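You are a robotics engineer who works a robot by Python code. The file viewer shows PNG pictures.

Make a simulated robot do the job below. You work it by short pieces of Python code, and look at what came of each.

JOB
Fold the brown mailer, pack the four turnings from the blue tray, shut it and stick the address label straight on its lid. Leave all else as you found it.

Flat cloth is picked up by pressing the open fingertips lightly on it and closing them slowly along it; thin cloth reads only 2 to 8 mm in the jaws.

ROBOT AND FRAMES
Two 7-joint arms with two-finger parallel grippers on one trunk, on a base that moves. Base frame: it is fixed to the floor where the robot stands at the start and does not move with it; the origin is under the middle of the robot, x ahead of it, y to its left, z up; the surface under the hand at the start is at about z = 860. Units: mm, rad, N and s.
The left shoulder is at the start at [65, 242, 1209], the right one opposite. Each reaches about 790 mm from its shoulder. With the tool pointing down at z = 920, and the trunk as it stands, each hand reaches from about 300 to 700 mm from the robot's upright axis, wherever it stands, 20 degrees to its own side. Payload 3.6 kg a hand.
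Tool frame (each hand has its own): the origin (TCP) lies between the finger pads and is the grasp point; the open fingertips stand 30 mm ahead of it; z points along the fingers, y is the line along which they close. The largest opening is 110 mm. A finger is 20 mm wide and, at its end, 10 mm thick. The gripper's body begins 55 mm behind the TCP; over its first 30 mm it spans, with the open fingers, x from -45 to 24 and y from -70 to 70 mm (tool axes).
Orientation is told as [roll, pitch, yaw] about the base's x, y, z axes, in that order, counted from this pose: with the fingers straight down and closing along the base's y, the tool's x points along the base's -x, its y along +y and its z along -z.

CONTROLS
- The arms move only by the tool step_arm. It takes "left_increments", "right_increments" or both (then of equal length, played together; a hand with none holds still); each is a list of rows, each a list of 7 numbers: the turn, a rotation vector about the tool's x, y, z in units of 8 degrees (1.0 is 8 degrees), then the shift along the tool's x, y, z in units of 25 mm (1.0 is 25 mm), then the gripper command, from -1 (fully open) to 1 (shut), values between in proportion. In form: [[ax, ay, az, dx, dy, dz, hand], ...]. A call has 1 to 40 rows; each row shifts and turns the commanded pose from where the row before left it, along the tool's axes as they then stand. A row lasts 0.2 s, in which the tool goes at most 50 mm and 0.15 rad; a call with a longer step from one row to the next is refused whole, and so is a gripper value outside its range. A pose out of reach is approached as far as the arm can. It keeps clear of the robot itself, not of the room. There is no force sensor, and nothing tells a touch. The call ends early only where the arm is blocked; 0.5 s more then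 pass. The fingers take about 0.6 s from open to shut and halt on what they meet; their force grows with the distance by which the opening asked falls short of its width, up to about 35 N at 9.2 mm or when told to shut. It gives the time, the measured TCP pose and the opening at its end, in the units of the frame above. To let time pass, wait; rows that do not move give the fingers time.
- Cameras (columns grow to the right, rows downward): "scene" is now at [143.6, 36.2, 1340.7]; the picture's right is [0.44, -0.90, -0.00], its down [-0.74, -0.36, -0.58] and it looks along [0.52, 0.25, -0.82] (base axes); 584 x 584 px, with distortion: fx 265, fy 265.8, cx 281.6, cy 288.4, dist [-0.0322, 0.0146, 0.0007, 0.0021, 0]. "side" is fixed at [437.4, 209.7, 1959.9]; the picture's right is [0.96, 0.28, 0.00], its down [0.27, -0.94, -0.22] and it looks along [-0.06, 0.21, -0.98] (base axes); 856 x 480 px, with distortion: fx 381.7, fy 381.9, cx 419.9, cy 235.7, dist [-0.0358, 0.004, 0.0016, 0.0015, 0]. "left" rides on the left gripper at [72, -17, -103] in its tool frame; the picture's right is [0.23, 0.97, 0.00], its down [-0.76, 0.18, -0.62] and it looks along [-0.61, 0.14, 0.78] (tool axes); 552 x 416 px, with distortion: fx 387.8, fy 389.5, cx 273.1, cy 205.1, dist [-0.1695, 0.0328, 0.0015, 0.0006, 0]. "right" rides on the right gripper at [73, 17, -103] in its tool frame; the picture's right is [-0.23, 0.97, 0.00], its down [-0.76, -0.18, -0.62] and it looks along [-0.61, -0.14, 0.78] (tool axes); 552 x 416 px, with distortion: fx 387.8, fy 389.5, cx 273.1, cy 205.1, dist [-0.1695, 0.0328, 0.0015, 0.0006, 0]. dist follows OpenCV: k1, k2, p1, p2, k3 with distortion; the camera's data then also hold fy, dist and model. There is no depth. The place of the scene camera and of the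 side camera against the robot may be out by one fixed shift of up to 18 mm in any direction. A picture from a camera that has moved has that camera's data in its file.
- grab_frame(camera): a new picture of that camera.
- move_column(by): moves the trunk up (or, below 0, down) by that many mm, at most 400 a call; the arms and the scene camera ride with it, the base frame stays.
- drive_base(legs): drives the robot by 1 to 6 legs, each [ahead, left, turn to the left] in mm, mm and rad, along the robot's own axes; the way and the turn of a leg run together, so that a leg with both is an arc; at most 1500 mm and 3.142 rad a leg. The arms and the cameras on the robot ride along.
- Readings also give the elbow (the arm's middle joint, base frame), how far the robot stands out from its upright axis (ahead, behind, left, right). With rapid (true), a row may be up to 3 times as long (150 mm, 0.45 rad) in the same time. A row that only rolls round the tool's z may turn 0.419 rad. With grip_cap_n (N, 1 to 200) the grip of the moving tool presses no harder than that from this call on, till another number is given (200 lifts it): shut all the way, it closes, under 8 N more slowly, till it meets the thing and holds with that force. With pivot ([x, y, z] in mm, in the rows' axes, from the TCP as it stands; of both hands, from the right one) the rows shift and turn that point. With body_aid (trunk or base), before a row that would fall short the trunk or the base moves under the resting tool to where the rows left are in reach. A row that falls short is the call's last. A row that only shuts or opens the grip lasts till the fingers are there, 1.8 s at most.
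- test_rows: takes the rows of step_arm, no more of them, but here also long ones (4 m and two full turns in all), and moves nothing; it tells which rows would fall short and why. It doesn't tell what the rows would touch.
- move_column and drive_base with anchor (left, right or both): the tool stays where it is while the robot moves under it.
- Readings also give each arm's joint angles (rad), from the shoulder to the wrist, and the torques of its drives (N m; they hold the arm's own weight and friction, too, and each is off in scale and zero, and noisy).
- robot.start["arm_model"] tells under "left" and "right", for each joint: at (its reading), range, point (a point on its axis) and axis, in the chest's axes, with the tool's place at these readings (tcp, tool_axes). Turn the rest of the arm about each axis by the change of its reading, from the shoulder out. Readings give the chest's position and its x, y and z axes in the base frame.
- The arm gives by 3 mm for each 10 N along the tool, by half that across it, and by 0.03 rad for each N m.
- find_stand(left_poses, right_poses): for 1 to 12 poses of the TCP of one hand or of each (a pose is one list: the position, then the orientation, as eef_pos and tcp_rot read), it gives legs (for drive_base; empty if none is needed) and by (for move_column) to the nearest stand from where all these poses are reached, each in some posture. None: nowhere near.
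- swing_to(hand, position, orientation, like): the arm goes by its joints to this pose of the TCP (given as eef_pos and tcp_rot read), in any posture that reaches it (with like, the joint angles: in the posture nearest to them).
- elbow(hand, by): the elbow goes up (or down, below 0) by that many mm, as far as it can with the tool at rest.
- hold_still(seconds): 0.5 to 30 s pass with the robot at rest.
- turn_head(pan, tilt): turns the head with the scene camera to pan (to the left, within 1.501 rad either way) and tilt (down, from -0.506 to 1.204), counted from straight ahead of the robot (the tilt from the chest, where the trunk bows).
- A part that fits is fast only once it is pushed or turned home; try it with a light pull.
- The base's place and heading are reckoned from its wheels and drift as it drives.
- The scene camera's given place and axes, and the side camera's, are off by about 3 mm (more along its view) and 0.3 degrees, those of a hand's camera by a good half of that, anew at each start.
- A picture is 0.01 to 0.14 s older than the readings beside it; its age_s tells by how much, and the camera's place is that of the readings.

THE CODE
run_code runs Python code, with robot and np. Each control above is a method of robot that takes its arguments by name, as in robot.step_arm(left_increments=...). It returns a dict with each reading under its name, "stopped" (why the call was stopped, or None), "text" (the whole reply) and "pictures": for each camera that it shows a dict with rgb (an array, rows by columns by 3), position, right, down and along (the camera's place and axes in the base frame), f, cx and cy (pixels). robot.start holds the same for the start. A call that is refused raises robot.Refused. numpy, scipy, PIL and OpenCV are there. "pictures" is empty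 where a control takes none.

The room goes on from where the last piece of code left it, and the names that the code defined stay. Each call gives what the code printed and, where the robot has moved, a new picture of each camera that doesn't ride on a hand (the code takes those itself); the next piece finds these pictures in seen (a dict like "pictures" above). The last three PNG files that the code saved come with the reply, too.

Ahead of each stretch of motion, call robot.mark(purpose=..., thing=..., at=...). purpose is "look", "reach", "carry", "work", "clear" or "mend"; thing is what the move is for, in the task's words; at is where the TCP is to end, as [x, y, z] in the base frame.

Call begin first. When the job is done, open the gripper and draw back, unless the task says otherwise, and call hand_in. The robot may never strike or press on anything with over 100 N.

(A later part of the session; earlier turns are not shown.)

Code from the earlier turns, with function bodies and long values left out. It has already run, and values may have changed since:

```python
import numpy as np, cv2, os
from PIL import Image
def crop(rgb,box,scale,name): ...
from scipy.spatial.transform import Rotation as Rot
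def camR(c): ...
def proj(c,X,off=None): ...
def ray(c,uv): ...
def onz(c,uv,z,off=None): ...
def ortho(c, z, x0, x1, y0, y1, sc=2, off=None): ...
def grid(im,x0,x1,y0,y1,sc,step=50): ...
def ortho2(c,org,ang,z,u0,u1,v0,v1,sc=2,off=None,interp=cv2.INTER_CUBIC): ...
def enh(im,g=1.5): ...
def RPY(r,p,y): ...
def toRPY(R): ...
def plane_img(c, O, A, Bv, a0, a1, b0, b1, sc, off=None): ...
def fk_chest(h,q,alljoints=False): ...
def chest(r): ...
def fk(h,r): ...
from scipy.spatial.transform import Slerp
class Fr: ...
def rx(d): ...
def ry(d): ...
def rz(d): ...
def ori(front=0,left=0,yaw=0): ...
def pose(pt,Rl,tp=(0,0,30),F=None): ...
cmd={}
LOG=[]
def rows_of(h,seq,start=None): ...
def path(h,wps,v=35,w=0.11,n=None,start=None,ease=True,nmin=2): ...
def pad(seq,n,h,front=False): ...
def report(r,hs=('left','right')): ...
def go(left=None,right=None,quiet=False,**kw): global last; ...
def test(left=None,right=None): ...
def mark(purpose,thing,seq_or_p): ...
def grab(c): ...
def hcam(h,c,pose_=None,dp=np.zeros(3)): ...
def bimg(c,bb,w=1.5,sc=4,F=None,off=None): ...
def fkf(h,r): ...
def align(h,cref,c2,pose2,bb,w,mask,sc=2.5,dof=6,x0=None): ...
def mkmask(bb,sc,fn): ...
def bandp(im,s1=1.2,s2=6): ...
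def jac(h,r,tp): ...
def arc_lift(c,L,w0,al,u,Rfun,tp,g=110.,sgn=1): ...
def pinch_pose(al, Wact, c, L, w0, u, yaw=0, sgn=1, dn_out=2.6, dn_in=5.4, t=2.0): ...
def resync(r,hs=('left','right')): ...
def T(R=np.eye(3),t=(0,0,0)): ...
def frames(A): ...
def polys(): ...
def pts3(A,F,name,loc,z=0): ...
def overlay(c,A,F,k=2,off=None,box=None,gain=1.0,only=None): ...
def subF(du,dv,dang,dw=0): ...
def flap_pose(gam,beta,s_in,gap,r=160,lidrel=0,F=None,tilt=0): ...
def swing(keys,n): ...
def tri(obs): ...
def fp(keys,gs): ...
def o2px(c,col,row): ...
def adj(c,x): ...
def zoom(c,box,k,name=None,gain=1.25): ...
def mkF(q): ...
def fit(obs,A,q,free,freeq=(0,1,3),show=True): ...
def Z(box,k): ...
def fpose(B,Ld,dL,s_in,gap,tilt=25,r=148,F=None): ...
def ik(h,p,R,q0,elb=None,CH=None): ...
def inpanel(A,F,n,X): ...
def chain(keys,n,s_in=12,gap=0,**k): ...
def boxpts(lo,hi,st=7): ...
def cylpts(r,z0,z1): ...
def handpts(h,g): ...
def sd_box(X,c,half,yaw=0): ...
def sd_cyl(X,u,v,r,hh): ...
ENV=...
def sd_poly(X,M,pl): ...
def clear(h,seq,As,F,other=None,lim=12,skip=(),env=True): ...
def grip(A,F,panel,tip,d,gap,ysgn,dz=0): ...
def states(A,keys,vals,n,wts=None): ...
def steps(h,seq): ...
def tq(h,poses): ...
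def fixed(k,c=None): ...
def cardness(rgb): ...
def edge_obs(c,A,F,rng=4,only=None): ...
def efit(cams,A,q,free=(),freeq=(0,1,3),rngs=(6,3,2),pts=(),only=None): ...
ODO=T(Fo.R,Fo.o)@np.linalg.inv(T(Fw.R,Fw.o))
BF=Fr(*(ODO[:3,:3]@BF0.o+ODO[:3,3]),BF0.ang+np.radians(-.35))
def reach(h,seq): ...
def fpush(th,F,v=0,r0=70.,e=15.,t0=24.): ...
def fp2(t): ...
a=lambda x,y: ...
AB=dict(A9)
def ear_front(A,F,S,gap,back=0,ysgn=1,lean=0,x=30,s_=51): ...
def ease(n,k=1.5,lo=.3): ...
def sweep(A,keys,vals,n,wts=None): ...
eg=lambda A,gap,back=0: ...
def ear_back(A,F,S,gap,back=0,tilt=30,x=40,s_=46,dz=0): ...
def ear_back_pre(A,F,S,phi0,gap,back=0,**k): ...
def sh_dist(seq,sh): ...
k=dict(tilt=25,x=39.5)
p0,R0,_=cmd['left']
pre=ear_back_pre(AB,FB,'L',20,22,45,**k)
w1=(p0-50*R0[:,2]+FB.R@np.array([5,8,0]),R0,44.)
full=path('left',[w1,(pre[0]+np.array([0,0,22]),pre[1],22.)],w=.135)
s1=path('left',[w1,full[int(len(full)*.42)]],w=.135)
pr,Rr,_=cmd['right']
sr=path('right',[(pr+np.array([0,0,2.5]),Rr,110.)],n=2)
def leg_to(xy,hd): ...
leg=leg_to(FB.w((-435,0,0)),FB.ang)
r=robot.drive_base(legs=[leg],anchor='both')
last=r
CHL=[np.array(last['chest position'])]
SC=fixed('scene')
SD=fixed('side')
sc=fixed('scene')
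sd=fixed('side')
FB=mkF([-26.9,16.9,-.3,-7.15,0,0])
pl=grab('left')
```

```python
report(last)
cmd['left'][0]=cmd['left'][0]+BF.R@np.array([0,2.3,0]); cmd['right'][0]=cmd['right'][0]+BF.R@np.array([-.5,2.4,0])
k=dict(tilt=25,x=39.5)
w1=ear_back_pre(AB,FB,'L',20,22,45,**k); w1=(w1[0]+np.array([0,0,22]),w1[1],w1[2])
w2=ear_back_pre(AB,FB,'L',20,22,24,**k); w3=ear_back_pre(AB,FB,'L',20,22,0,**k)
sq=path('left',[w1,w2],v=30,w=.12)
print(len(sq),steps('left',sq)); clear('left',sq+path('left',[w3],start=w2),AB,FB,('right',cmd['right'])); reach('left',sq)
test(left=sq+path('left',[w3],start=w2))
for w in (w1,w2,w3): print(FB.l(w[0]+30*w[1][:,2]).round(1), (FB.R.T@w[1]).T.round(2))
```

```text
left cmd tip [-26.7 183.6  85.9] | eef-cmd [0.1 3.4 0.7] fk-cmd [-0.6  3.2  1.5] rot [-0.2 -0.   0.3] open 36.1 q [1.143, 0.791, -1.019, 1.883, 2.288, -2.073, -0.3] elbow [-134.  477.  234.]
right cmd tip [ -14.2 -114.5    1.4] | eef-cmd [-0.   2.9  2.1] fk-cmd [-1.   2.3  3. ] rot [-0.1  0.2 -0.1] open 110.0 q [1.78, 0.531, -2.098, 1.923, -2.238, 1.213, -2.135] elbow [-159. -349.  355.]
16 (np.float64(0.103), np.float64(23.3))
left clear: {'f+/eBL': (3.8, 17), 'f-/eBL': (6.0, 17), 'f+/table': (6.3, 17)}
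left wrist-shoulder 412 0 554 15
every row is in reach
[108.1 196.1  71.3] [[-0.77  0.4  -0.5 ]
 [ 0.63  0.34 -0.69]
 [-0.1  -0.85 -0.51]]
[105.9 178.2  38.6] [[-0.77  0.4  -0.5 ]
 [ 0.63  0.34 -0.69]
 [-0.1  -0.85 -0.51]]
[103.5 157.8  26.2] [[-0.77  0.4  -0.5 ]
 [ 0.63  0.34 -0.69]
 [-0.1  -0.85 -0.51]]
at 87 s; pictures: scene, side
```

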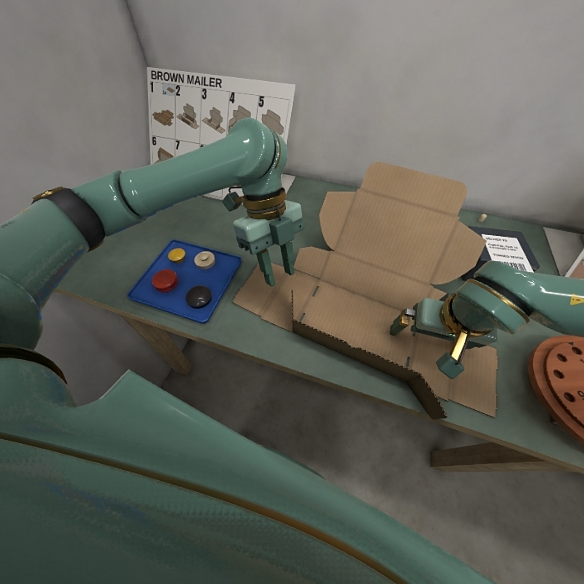

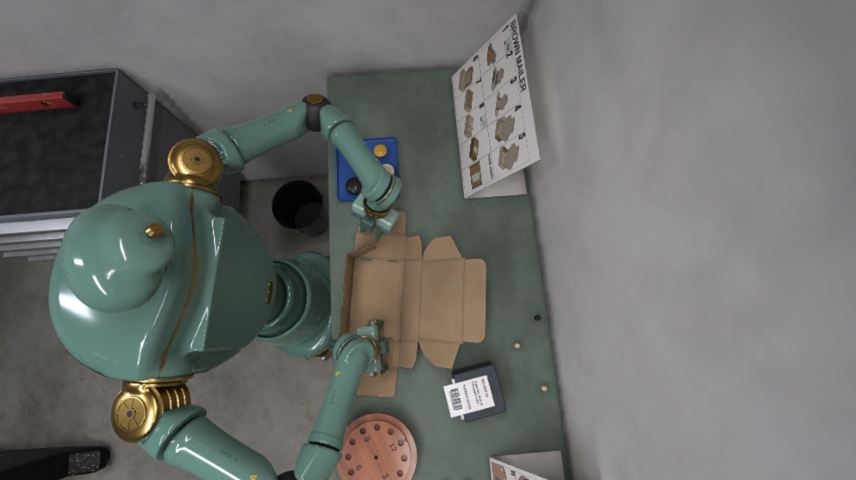

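```python
mark('reach','left back ear of the mailer',w3[0])
pr,Rr,gr=cmd['right']
r=go(left=sq,right=path('right',[(pr-np.array([0,0,2.0]),Rr,gr)],n=3))
pl=grab('left'); hl=hcam('left',pl,dp=BF.R@np.array([0,1,1]))
Image.fromarray(overlay(hl,AB,FB,2,gain=1.3)).save('a.png')
```

```text
t 90.2 rows 16
left cmd tip [100.4 180.5  38.3] | eef-cmd [0.9 0.2 0. ] fk-cmd [-0.1  1.   1.1] rot [ 0.2 -0.1  0.2] open 22.5 q [1.042, 0.639, -0.932, 1.012, 2.59, -1.709, -0.145] elbow [-130.  435.  198.]
right cmd tip [ -14.7 -112.1   -0.6] | eef-cmd [-0.1  0.4  4.1] fk-cmd [-1.1  0.5  4.1] rot [-0.1  0.2 -0.1] open 109.9 q [1.78, 0.529, -2.098, 1.923, -2.238, 1.213, -2.133] elbow [-159. -349.  355.]
at 90 s; pictures: scene, side, a.png
```

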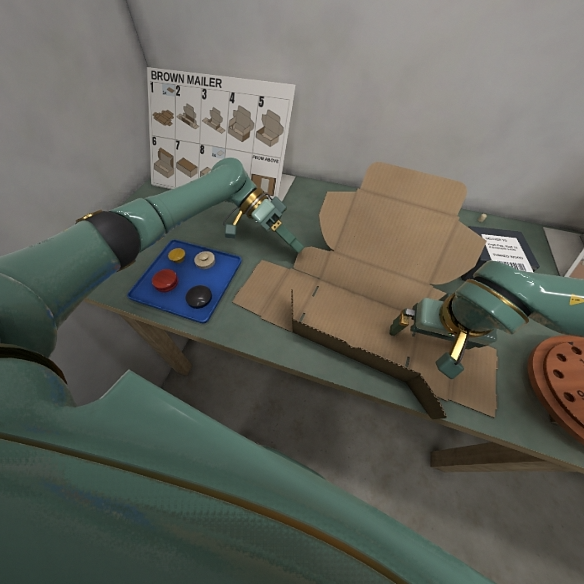

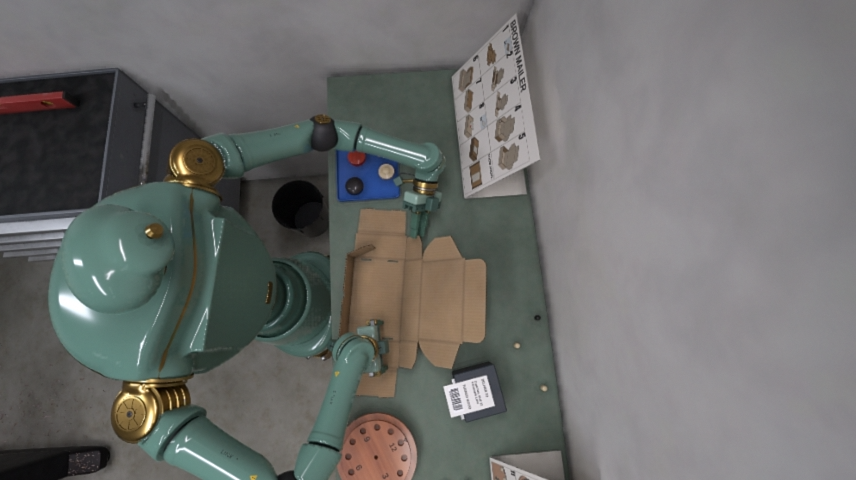

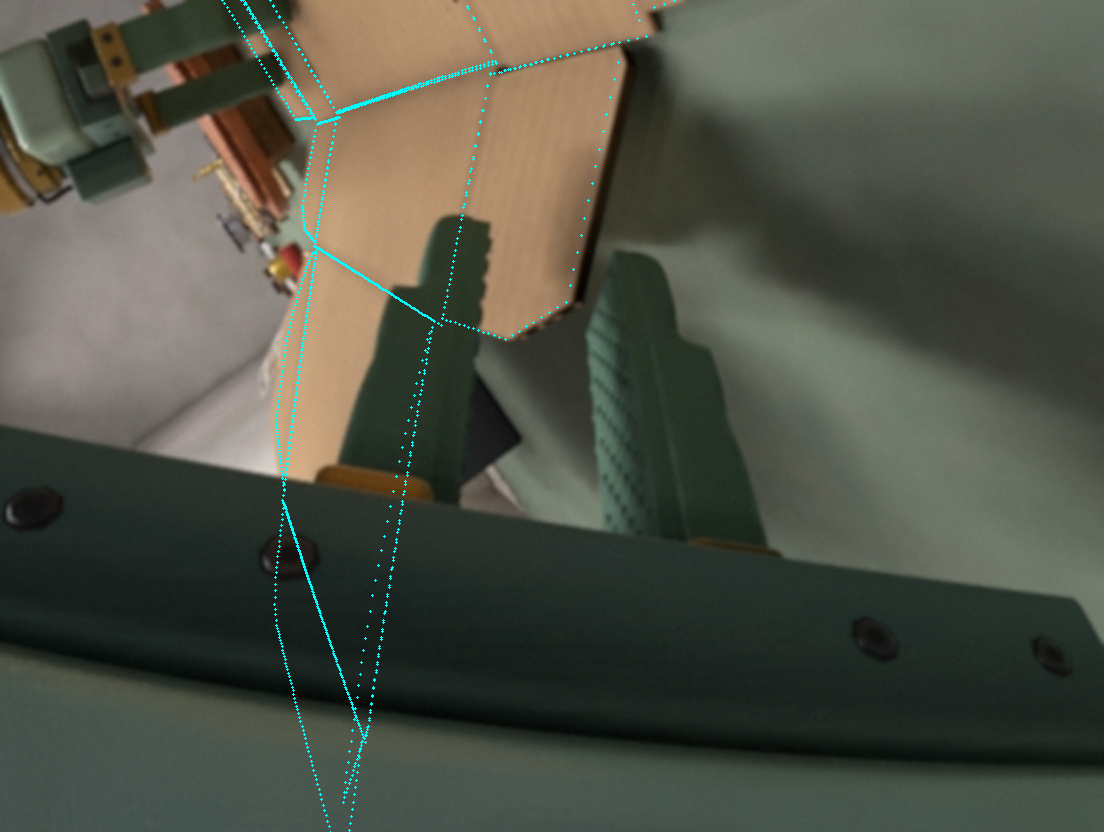

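```python
s_in=path('left',[w3],v=20,n=3)
A20=dict(AB,eBL=20.)
s_cl=path('left',[ear_back(A20,FB,'L',0,**k)],start=w3,n=4)
for top in (120,128):
    As=sweep(A20,['eBL'],[[20],[top]],int((top-20)/7.2)+2)
    s_sw=[ear_back(a,FB,'L',0,**k) for a in As]
    clear('left',s_sw,As,FB,('right',cmd['right']),skip=('eBL',),lim=25); reach('left',s_sw)
    print(steps('left',s_in+s_cl+s_sw))
r=test(left=s_in+s_cl+s_sw)
```

```text
left clear: {}
left wrist-shoulder 398 8 519 0
(np.float64(0.122), np.float64(10.2))
left clear: {'wrist/other': (6.8, 16), 'cam/other': (22.6, 16)}
left wrist-shoulder 398 8 520 0
(np.float64(0.116), np.float64(10.2))
every row is in reach
at 90 s; pictures: scene, side
```

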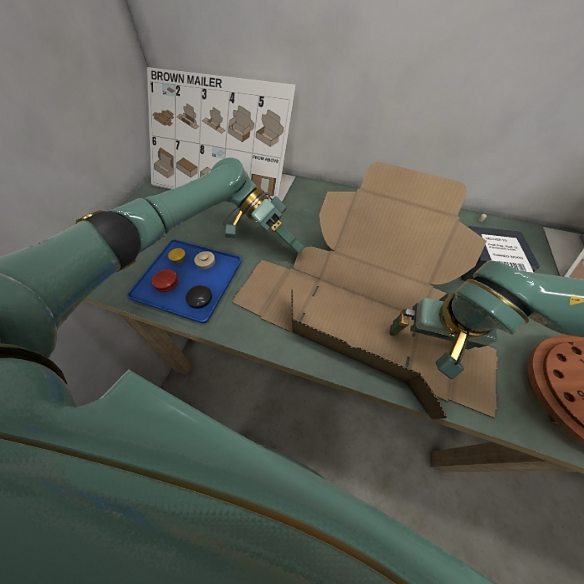

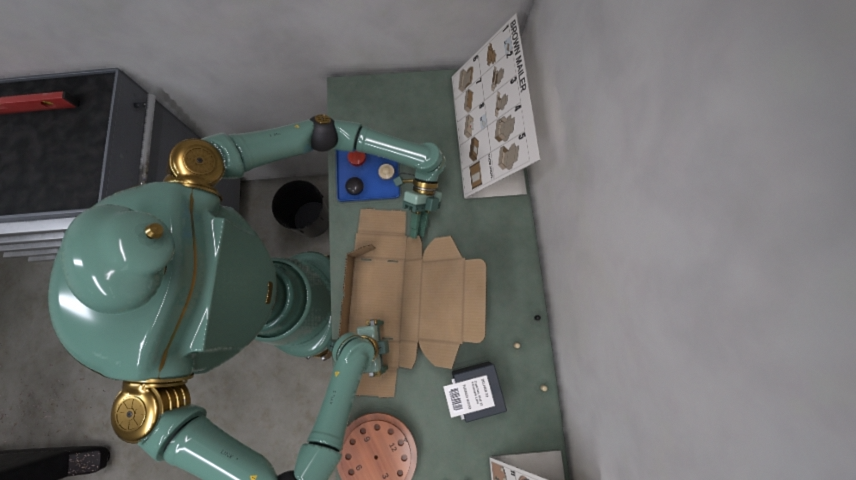

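```python
top=119
As=sweep(A20,['eBL'],[[20],[top]],15); s_sw=[ear_back(a,FB,'L',0,**k) for a in As]
As2=sweep(A20,['eBL'],[[top],[52]],10); s_bk=[ear_back(a,FB,'L',0,**k) for a in As2]
print(steps('left',s_in+s_cl+s_sw+s_bk))
r=go(left=s_in+s_cl+[s_cl[-1]],grip_cap_n=15)
if not r['stopped'] and r['left_gripper_width']<6:
    mark('work','left back ear of the mailer',s_sw)
    r=go(left=s_sw)
    sc=fixed('scene'); Image.fromarray(overlay(sc,As[-1],FB,3,box=(200,100,530,440))).save('a.png')
    if not r['stopped']:
        mark('work','left back ear of the mailer',s_bk)
        r=go(left=s_bk)
        sc=fixed('scene'); Image.fromarray(overlay(sc,As2[-1],FB,3,box=(200,100,530,440))).save('b.png')
```

```text
(np.float64(0.126), np.float64(10.2))
t 92.0 rows 8
left cmd tip [ 83.4 160.   38.9] | eef-cmd [-0.7 -0.1  0.1] fk-cmd [-0.5  1.5  0.3] rot [-0.  -0.3 -0.1] open 2.3 q [0.993, 0.665, -0.927, 1.155, 2.534, -1.611, -0.115] elbow [-137.  445.  190.]
t 95.4 rows 15
left cmd tip [58.8 97.1 57. ] | eef-cmd [0.8 1.2 0.9] fk-cmd [0.7 2.1 0.8] rot [ 0.4 -0.2  0.4] open 2.4 q [1.607, 0.164, -1.765, 1.503, 1.946, -2.204, 2.426] elbow [-57. 286. 314.]
t 97.7 rows 10
left cmd tip [ 67.8 146.9  54.1] | eef-cmd [-1.1  1.5 -0.4] fk-cmd [-0.6  1.9  0.7] rot [-0.4 -0.2  0.2] open 2.4 q [1.115, 0.852, -1.141, 1.756, 1.847, -1.234, 0.695] elbow [-150.  494.  229.]
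at 98 s; pictures: scene, side, a.png, b.png
```

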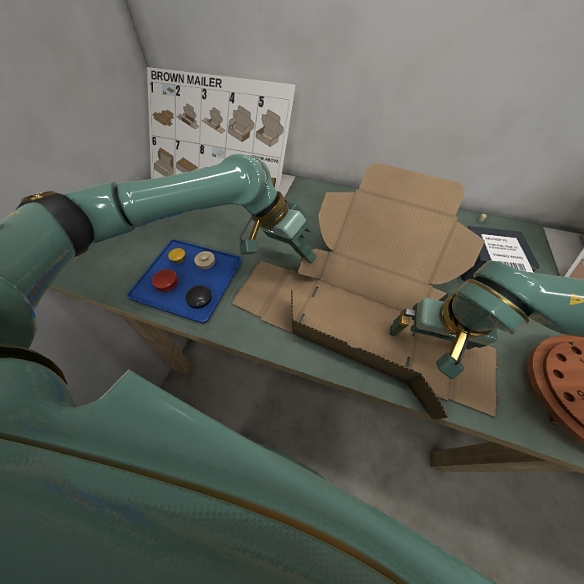

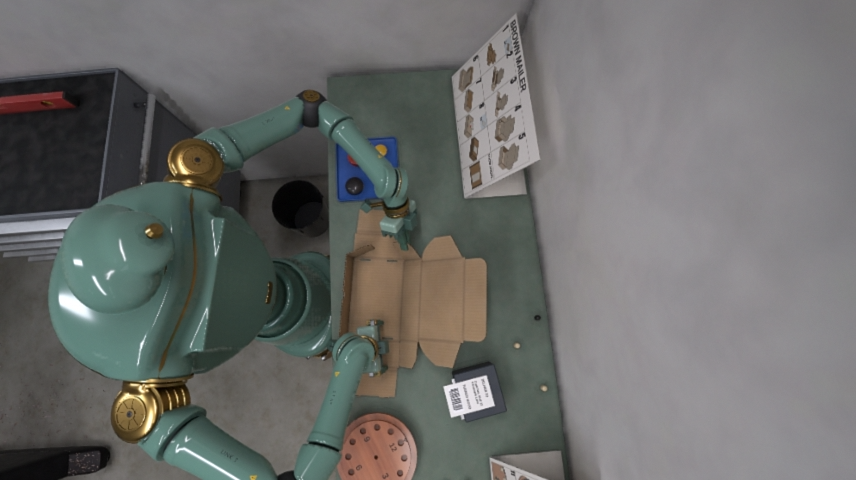

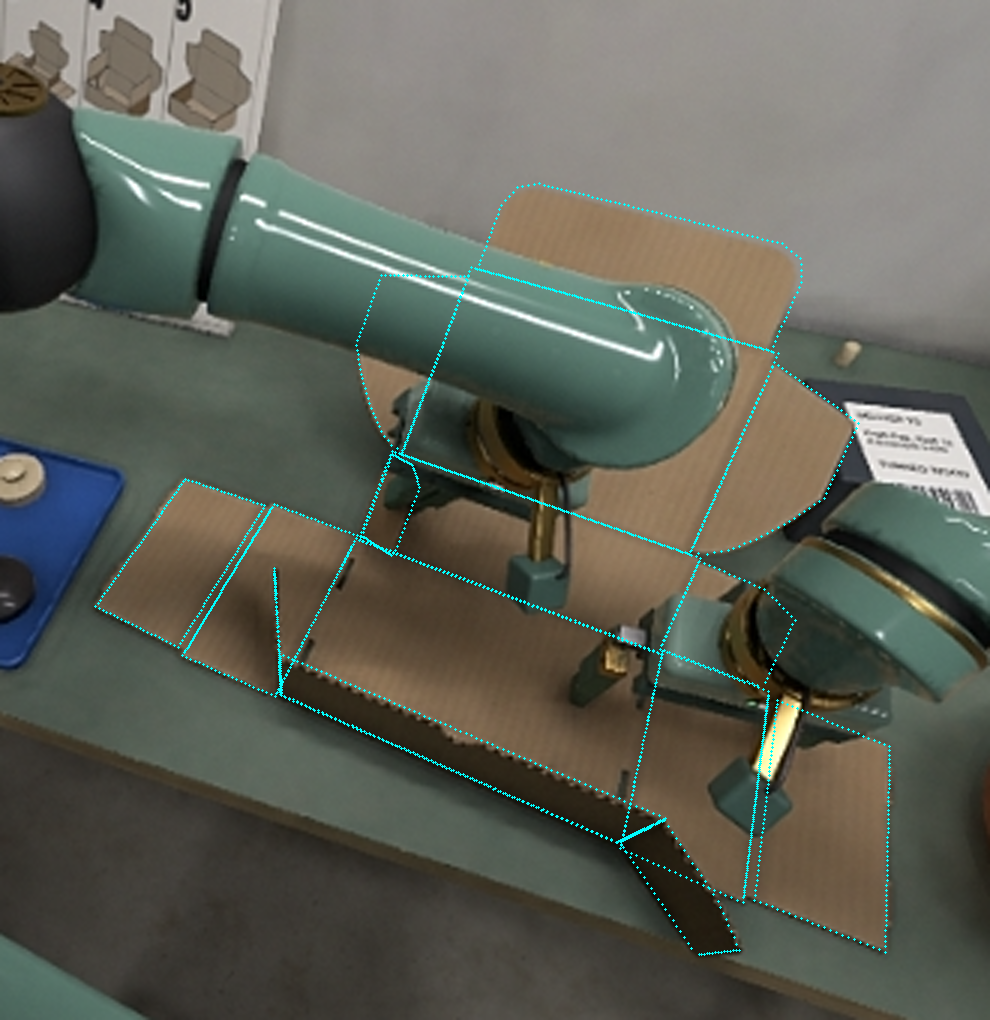

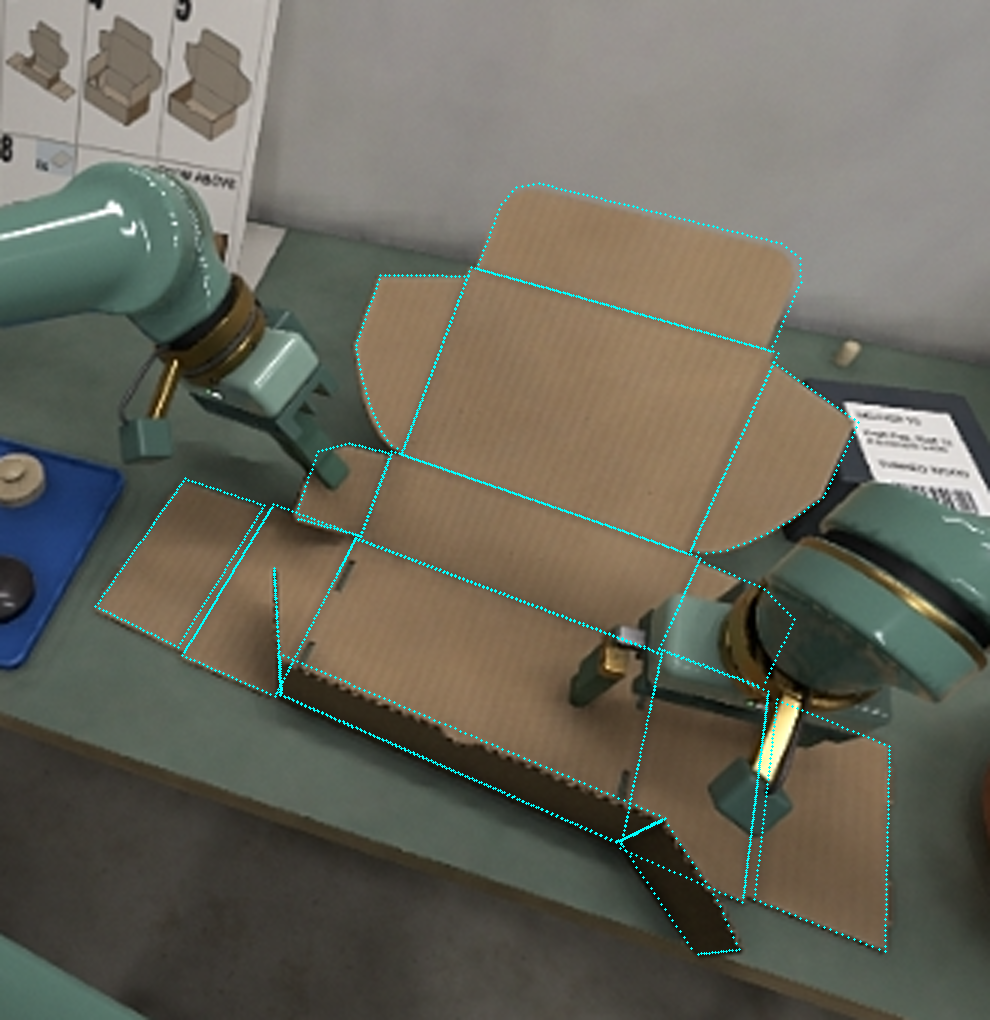

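```python
AB['eBL']=50.
for i,(r,c) in enumerate(LOG[:14]):
    p,R,g=c['left']; Rl=BF.R.T@R; W=r['left_gripper_width']
    pe=np.array(r['left_eef_pos']); Re=RPY(*r['left_tcp_rot'])
    print(i,r['time_s'],'cmd tip',BF.l(p+30*R[:,2]).round(1),'z',Rl[:,2].round(2),'g',round(g,1),'W',W,'e-c',((pe-p)@BF.R).round(1),'rot',np.degrees(Rot.from_matrix(Re@R.T).as_rotvec()@BF.R).round(1),'outer cmd',BF.l(p+R@[0,W/2,30]).round(1),'inner cmd',BF.l(p+R@[0,-W/2-7,27]).round(1))
for n,p in dict(yellow=(8,461),wheel=(18,385),red=(-65,447),black=(-75,349),t1=(-125,305),t2=(58,305)).items(): print(n,FB.l(BF.w((*p,0))).round(0))
```

```text
0 3.2 cmd tip [232.6 123.1  21.7] z [ 0.   -0.03 -1.  ] g 110.0 W 109.9 e-c [-0.2 -0.1  0.7] rot [ 0.1 -0.2 -0.1] outer cmd [232.3 178.   20. ] inner cmd [233.   61.3  26.7]
1 4.7 cmd tip [232.6 122.1  -0.3] z [ 0.   -0.03 -1.  ] g 110.0 W 109.9 e-c [0.6 0.7 0.8] rot [ 0.2 -0.2 -0.1] outer cmd [232.3 177.   -2. ] inner cmd [233.   60.3   4.7]
2 8.9 cmd tip [232.9  73.3  57.2] z [ 0.   -0.03 -1.  ] g 110.0 W 109.9 e-c [-0.1 -0.  -0.1] rot [ 0.1 -0.2 -0.1] outer cmd [232.6 128.2  55.5] inner cmd [233.3  11.5  62.1]
3 10.6 cmd tip [234.8 116.6  -4.2] z [-0. -0. -1.] g 110.0 W 109.5 e-c [0.7 0.7 5. ] rot [-0.4 -0.2 -0. ] outer cmd [235.3 171.3  -4.4] inner cmd [234.2  54.9  -0.9]
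4 13.3 cmd tip [234.9 116.1   9.7] z [ 0.    0.25 -0.97] g 94.0 W 95.9 e-c [1.8 1.4 3.4] rot [-1.  -0.2  0.1] outer cmd [235.4 162.5  21.5] inner cmd [234.4  62.1  -0.9]
5 14.9 cmd tip [235.3 102.5  26.8] z [ 0.01  0.65 -0.76] g 76.5 W 74.6 e-c [0.1 2.7 4.7] rot [ 0.  -0.2  0.3] outer cmd [235.5 130.7  51.2] inner cmd [234.9  67.1   0.1]
6 15.8 cmd tip [234.8 134.3  41.9] z [-0.   -0.09 -1.  ] g 90.0 W 83.0 e-c [  2.1 -48.6 -16.4] rot [42.1 -0.4  0.1] outer cmd [235.2 175.6  38.3] inner cmd [234.4  86.2  49.1]
7 19.9 cmd tip [240.3 136.9  24.7] z [-0.01 -0.79 -0.62] g 26.0 W 25.9 e-c [-0.2  0.4 -1.8] rot [ 0.  -0.2 -0.1] outer cmd [240.4 144.9  14.5] inner cmd [240.1 127.   42.3]
8 23.2 cmd tip [132.3 121.9 151.9] z [ 0.09 -0.97 -0.22] g 6.0 W 9.6 e-c [1.9 2.2 1.2] rot [-0.2 -0.6  1. ] outer cmd [136.8 122.7 150.3] inner cmd [121.1 122.9 156.6]
9 25.3 cmd tip [152.7 100.5 148.5] z [ 0.28 -0.91 -0.32] g 32.0 W 31.9 e-c [-0.3 -0.3 -1.2] rot [ 0.3 -0.2  0.4] outer cmd [166.6 106.5 143.7] inner cmd [131.8  94.5 156.5]
10 28.3 cmd tip [199.2  97.5 102.6] z [ 0.07 -0.55 -0.83] g 56.0 W 56.4 e-c [-0.3 -0.5 -1.3] rot [ 0.1 -0.1  0.4] outer cmd [211.4 119.2  89.2] inner cmd [183.8  72.2 121.8]
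11 31.0 cmd tip [219.2  99.2  78.5] z [-0.18 -0.72 -0.67] g 70.0 W 69.2 e-c [ 0.2 -0.4 -0.1] rot [ 0.2 -0.2  0.1] outer cmd [233.9 118.4  53.8] inner cmd [202.   78.3 110.3]
12 34.0 cmd tip [222.8  98.1  71.9] z [-0.25 -0.77 -0.58] g 0.0 W 2.5 e-c [ 1.2  0.4 -1.3] rot [ 0.2 -0.1  0.3] outer cmd [223.3  98.7  70.9] inner cmd [220.1  96.7  80.2]
13 39.0 cmd tip [  6.7 117.1 120.3] z [ 0.26 -0.93 -0.28] g 0.0 W 2.5 e-c [-3.2 -1.   1.8] rot [ 0.3 -0.7  0.7] outer cmd [  7.7 117.2 121.1] inner cmd [ -0.7 119.6 116.2]
yellow [-21. 445.   0.]
wheel [ -1. 371.   0.]
red [-91. 422.   0.]
black [-89. 324.   0.]
t1 [-133.  274.    0.]
t2 [ 48. 296.   0.]
at 98 s; pictures: none, as the robot has not moved
```

```python
from scipy.optimize import brentq
def pinch2(F,al,W,u,sgn=1,c=189.,L=73.,dn_out=2.6,dn_in=5.4,dv=0.,Rz=np.eye(3)):
    a=np.radians(al); E=np.array([sgn*(c+L*np.cos(a))+dv,L*np.sin(a)-dn_out])
    f=lambda r:E[1]-(W+7)*np.sin(r)+3*np.cos(r)-3-(2-dn_in)
    rho=np.degrees(brentq(f,-.2,1.4))
    return pose((u,*E),ori(left=-sgn*rho),(0,sgn*W/2,30),F=F),rho,E[0]-sgn*W*np.cos(np.radians(rho))
U0=8
a1=ear_back(AB,FB,'L',24,0,**k); a2=ear_back(AB,FB,'L',34,34,**k)
hov=(*pose((U0,265.5-1,22),ori(),(0,55,30),F=FB),110.)
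mid=(*pose((45,215,66),Slerp([0,1],Rot.from_matrix([FB.R.T@a2[1],ori()]))(.55).as_matrix(),F=FB),80.)
s1=path('left',[a1],n=2)+path('left',[a2,mid,hov],start=a1,v=30,w=.125)
print(len(s1),steps('left',s1)); clear('left',s1,AB,FB,('right',cmd['right'])); reach('left',s1)
als=[0,8,16,25,34,43,52,61,68]; Ws=[104-3.6*i for i in range(9)]
sl=[]; Al=[]
for al,W in zip(als,Ws):
    (p,R),rho,vi=pinch2(FB,al,W,U0,dv=-1); sl.append((p,R,W-2)); Al.append(dict(AB,mL=al/2,iL=al/2)); print(al,round(W,1),round(rho,1),round(vi,1))
clear('left',sl,Al,FB,('right',cmd['right']),lim=20,skip=('table',))
r=test(left=s1+sl)
```

```text
12 (np.float64(0.105), np.float64(20.8))
left clear: {'f+/eBL': (3.8, 0), 'f-/eBL': (5.7, 0), 'f-/eFL': (11.6, 11)}
left wrist-shoulder 396 10 435 1
0 104.0 0.4 157.0
8 100.4 5.8 160.4
16 96.8 11.6 163.3
25 93.2 18.3 165.7
34 89.6 25.3 167.5
43 86.0 32.6 168.9
52 82.4 40.1 169.9
61 78.8 47.9 170.6
68 75.2 54.9 172.1
left clear: {'f-/sL': (-0.9, 4), 'f+/iL': (-0.8, 7), 'cam/F': (6.4, 8), 'f-/eFL': (11.0, 6), 'f-/mL': (12.8, 8), 'f+/tray': (17.3, 0), 'f-/iL': (17.3, 8), 'body/eFL': (17.5, 3)}
every row is in reach
at 98 s; pictures: scene, side
```

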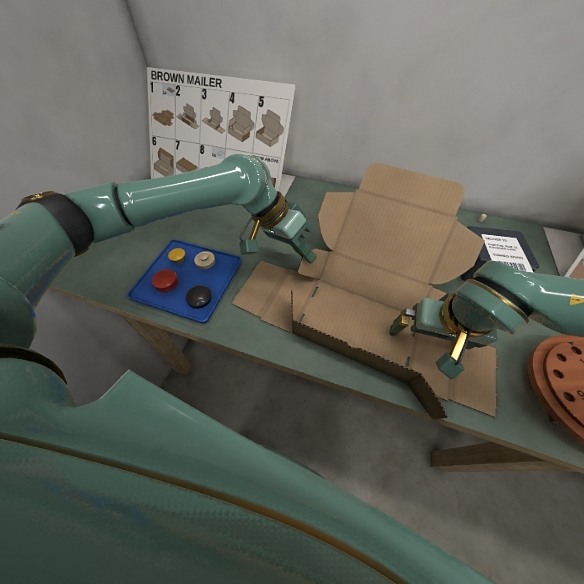

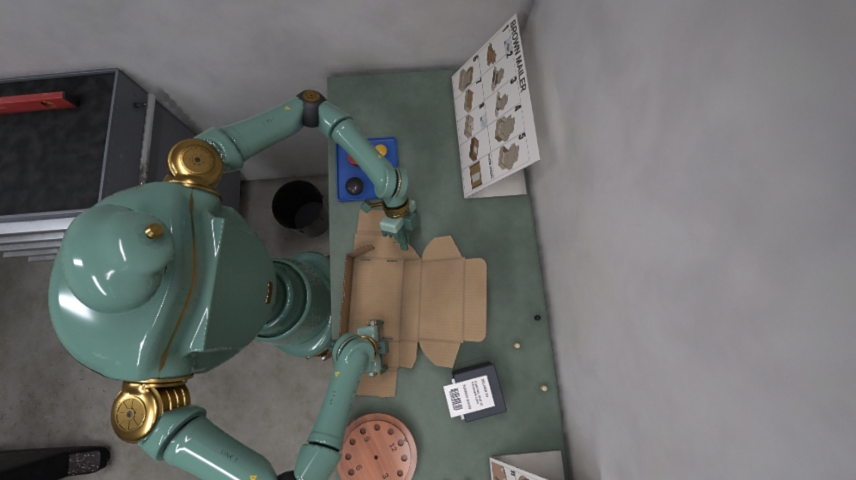

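```python
mark('reach','left inner wall of the mailer',hov[0])
r=go(left=s1,grip_cap_n=200)
pl=grab('left'); hl=hcam('left',pl,dp=BF.R@np.array([0,1,1]))
Image.fromarray(overlay(hl,AB,FB,2,gain=1.3)).save('a.png')
sc=fixed('scene'); Image.fromarray(overlay(sc,AB,FB,3,box=(200,100,530,440))).save('b.png')
```

```text
t 100.4 rows 12
left cmd tip [  7.1 223.8  21.7] | eef-cmd [-0.1  0.9 -0.5] fk-cmd [-1.8  2.3 -0.2] rot [-0.  -0.3  0.4] open 109.7 q [1.36, 0.833, -1.484, 1.913, 1.859, -1.799, 1.646] elbow [-123.  484.  270.]
at 100 s; pictures: scene, side, a.png, b.png
```

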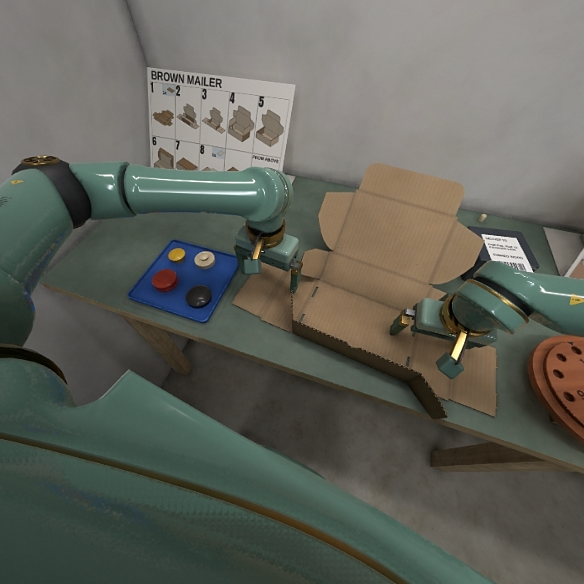

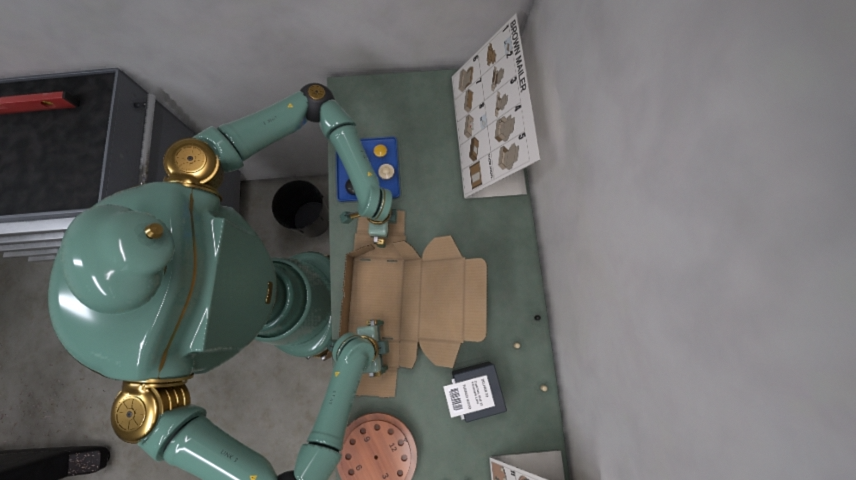

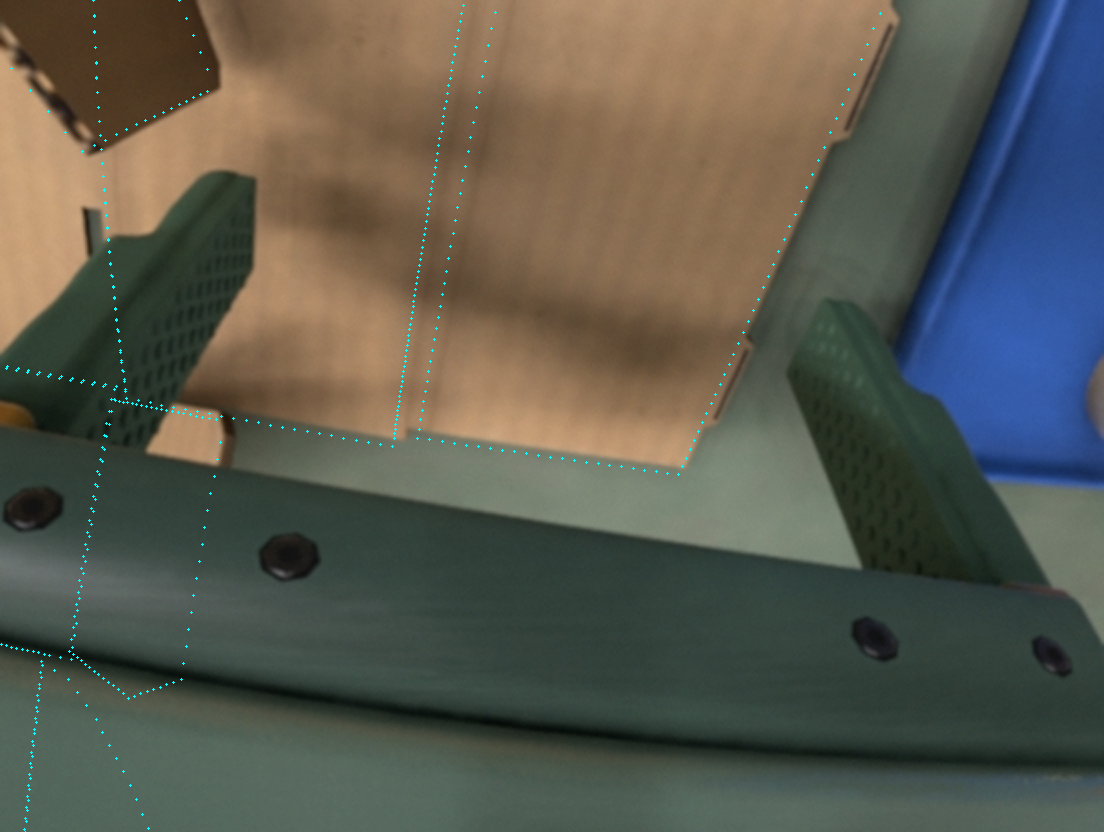

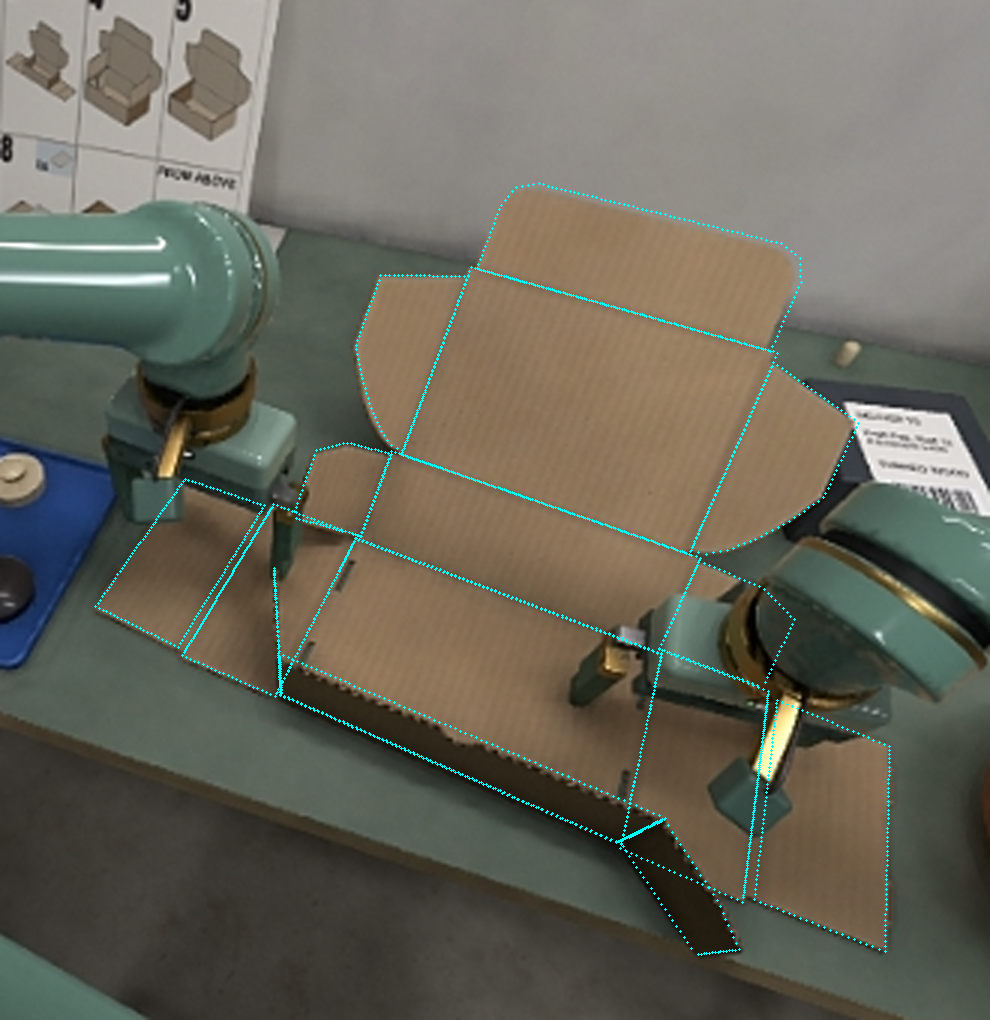

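```python
U0=9
dn=(*pose((U0,265.8-1,-4.0),ori(),(0,55,30),F=FB),110.)
s_dn=path('left',[dn],n=4)
als=[0,8,16,25,34,43,51,59,65]; Ws=[103.5-3.6*i for i in range(9)]
sl=[]; Al=[]
for al,W in zip(als,Ws):
    (p,R),rho,vi=pinch2(FB,al,W,U0,dv=-.7); sl.append((p,R,W-2)); Al.append(dict(AB,mL=al/2,iL=al/2))
c0=(*pose((U0,262-.9,-3.8),ori(),(0,Ws[0]/2,30),F=FB),Ws[0]-2)
sq=s_dn+[dn,c0,c0]+sl[1:]
print(steps('left',sq))
mark('work','left inner wall of the mailer',sq)
r=go(left=sq)
pl=grab('left'); hl=hcam('left',pl,dp=BF.R@np.array([0,2,4.5]))
Image.fromarray(overlay(hl,Al[-1],FB,2,gain=1.3)).save('a.png')
sc=fixed('scene'); Image.fromarray(overlay(sc,Al[-1],FB,3,box=(200,100,530,440))).save('b.png')
```

```text
(np.float64(0.128), np.float64(8.3))
t 104.0 rows 15
left cmd tip [  6.5 211.2  33.2] | eef-cmd [-0.7 -4.4  4.8] fk-cmd [-1.6 -5.3  5.4] rot [-0.7 -0.1  0.3] open 72.4 q [1.696, 0.113, -2.159, 1.527, 2.388, -2.428, 2.356] elbow [-56. 273. 328.]
at 104 s; pictures: scene, side, a.png, b.png
```

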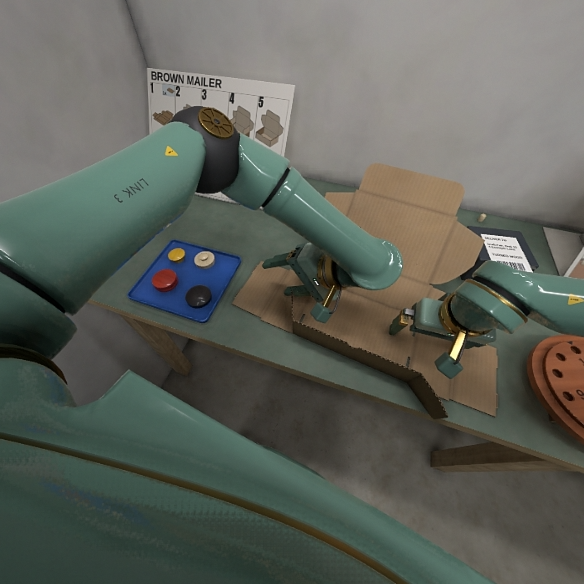

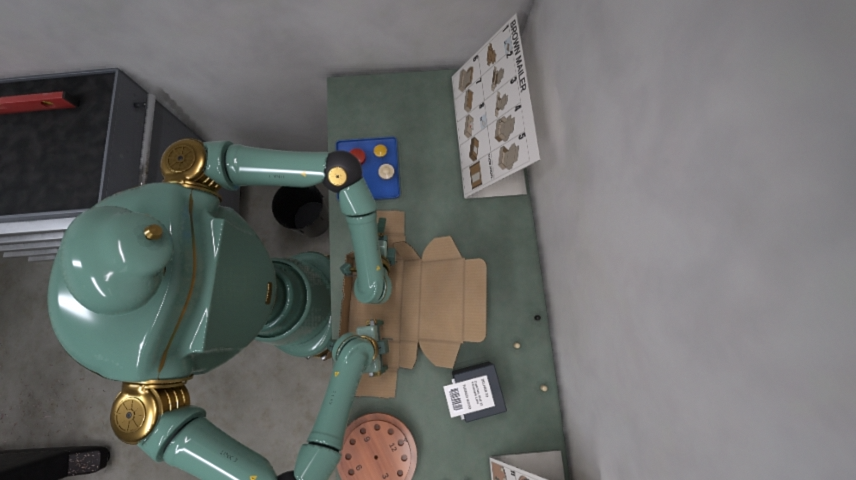

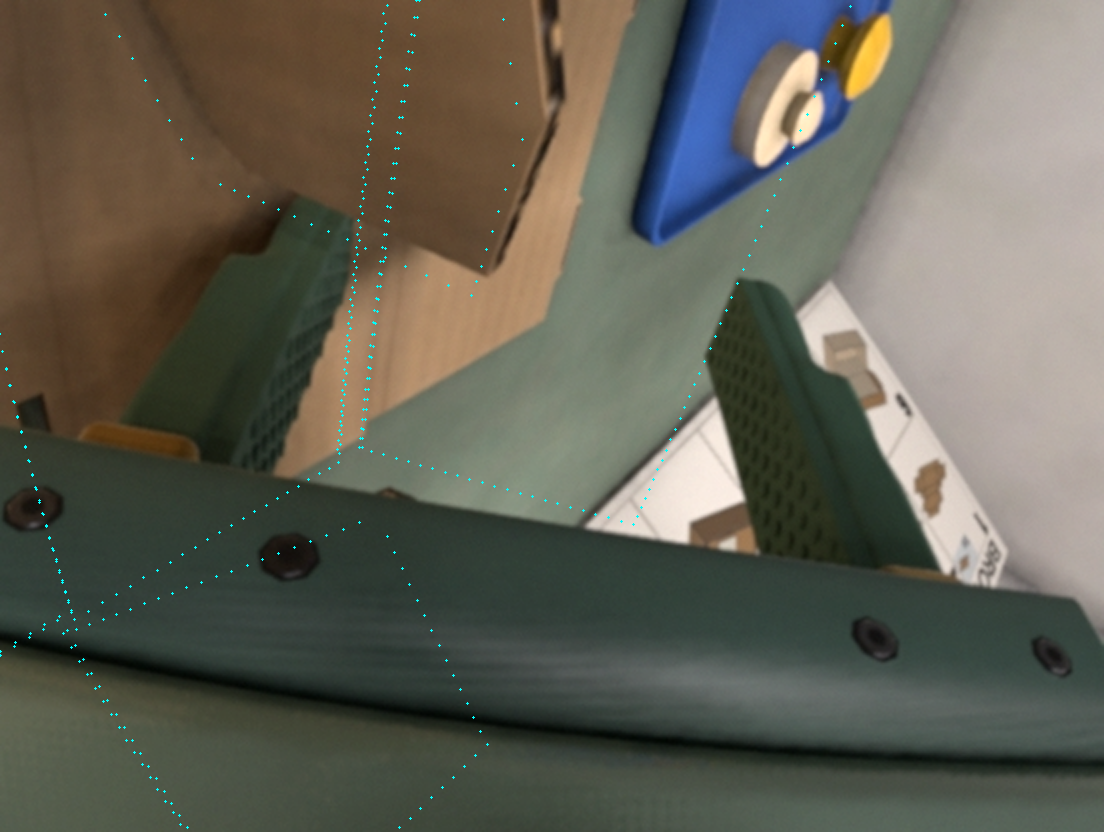

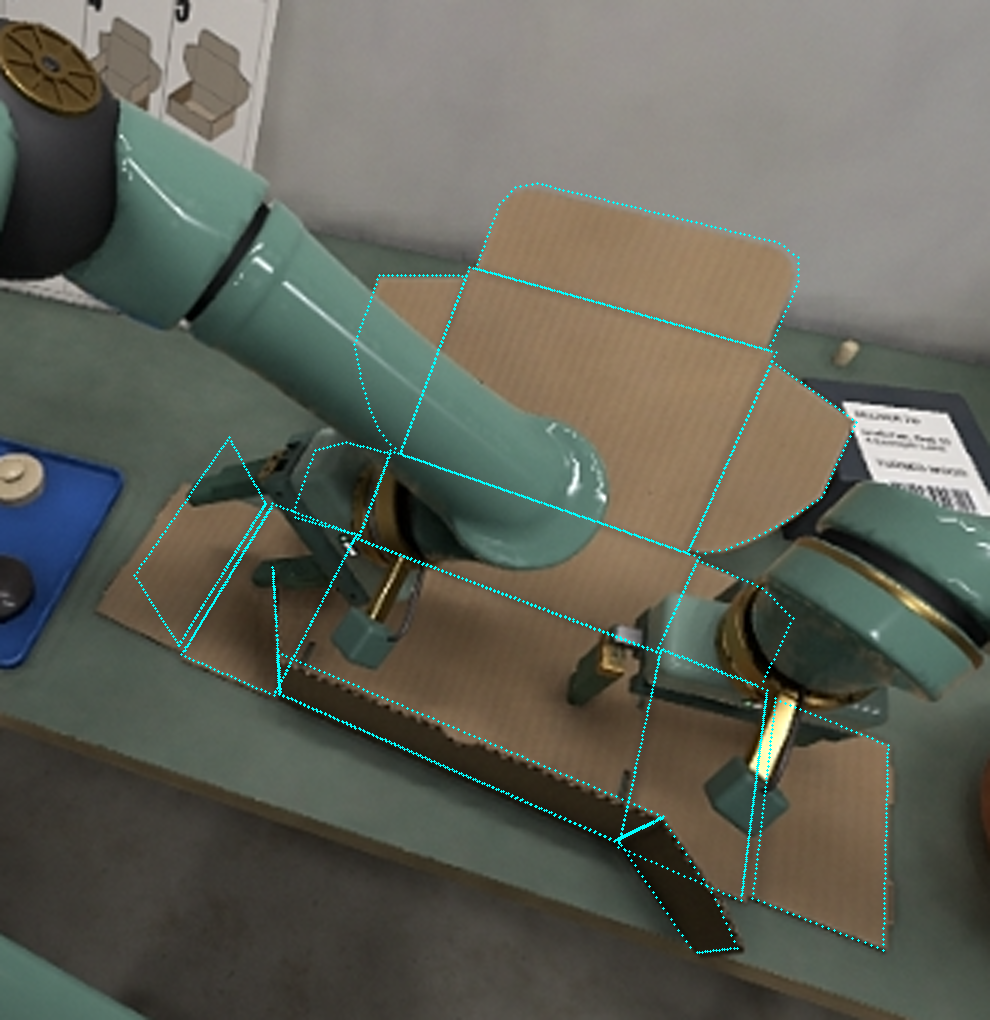

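```python
sd=fixed('side'); sc=fixed('scene')
_=efit([sd],AB,FB.q,free=('iL','B')); _=efit([sc],AB,FB.q,free=('iL','B'))
pr=grab('right'); 
Image.fromarray(overlay(sd,AB,FB,4,box=(300,190,520,420))).save('a.png')
Image.fromarray(overlay(hcam('left',pl,dp=BF.R@np.array([-1,-4.8,5])),AB,FB,2,gain=1.3)).save('b.png')
report(last)
```

```text
{'iL': 2.6, 'B': 41.7} frame [-29.1  15.1  -0.3  -6.5   0.    0. ] n [174] med 0.15
{'iL': 3.4, 'B': 41.3} frame [-28.9  14.9  -0.3  -6.6   0.    0. ] n [154] med 0.23
left cmd tip [  6.5 211.2  33.2] | eef-cmd [-0.7 -4.4  4.8] fk-cmd [-1.6 -5.3  5.4] rot [-0.7 -0.1  0.3] open 72.4 q [1.696, 0.113, -2.159, 1.527, 2.388, -2.428, 2.356] elbow [-56. 273. 328.]
right cmd tip [ -14.7 -112.1   -0.6] | eef-cmd [-1.5  0.4  3.8] fk-cmd [-0.8 -0.6  5.2] rot [ 0.1  0.1 -0.1] open 109.8 q [1.78, 0.525, -2.098, 1.922, -2.239, 1.213, -2.129] elbow [-161. -348.  353.]
at 104 s; pictures: a.png, b.png
```

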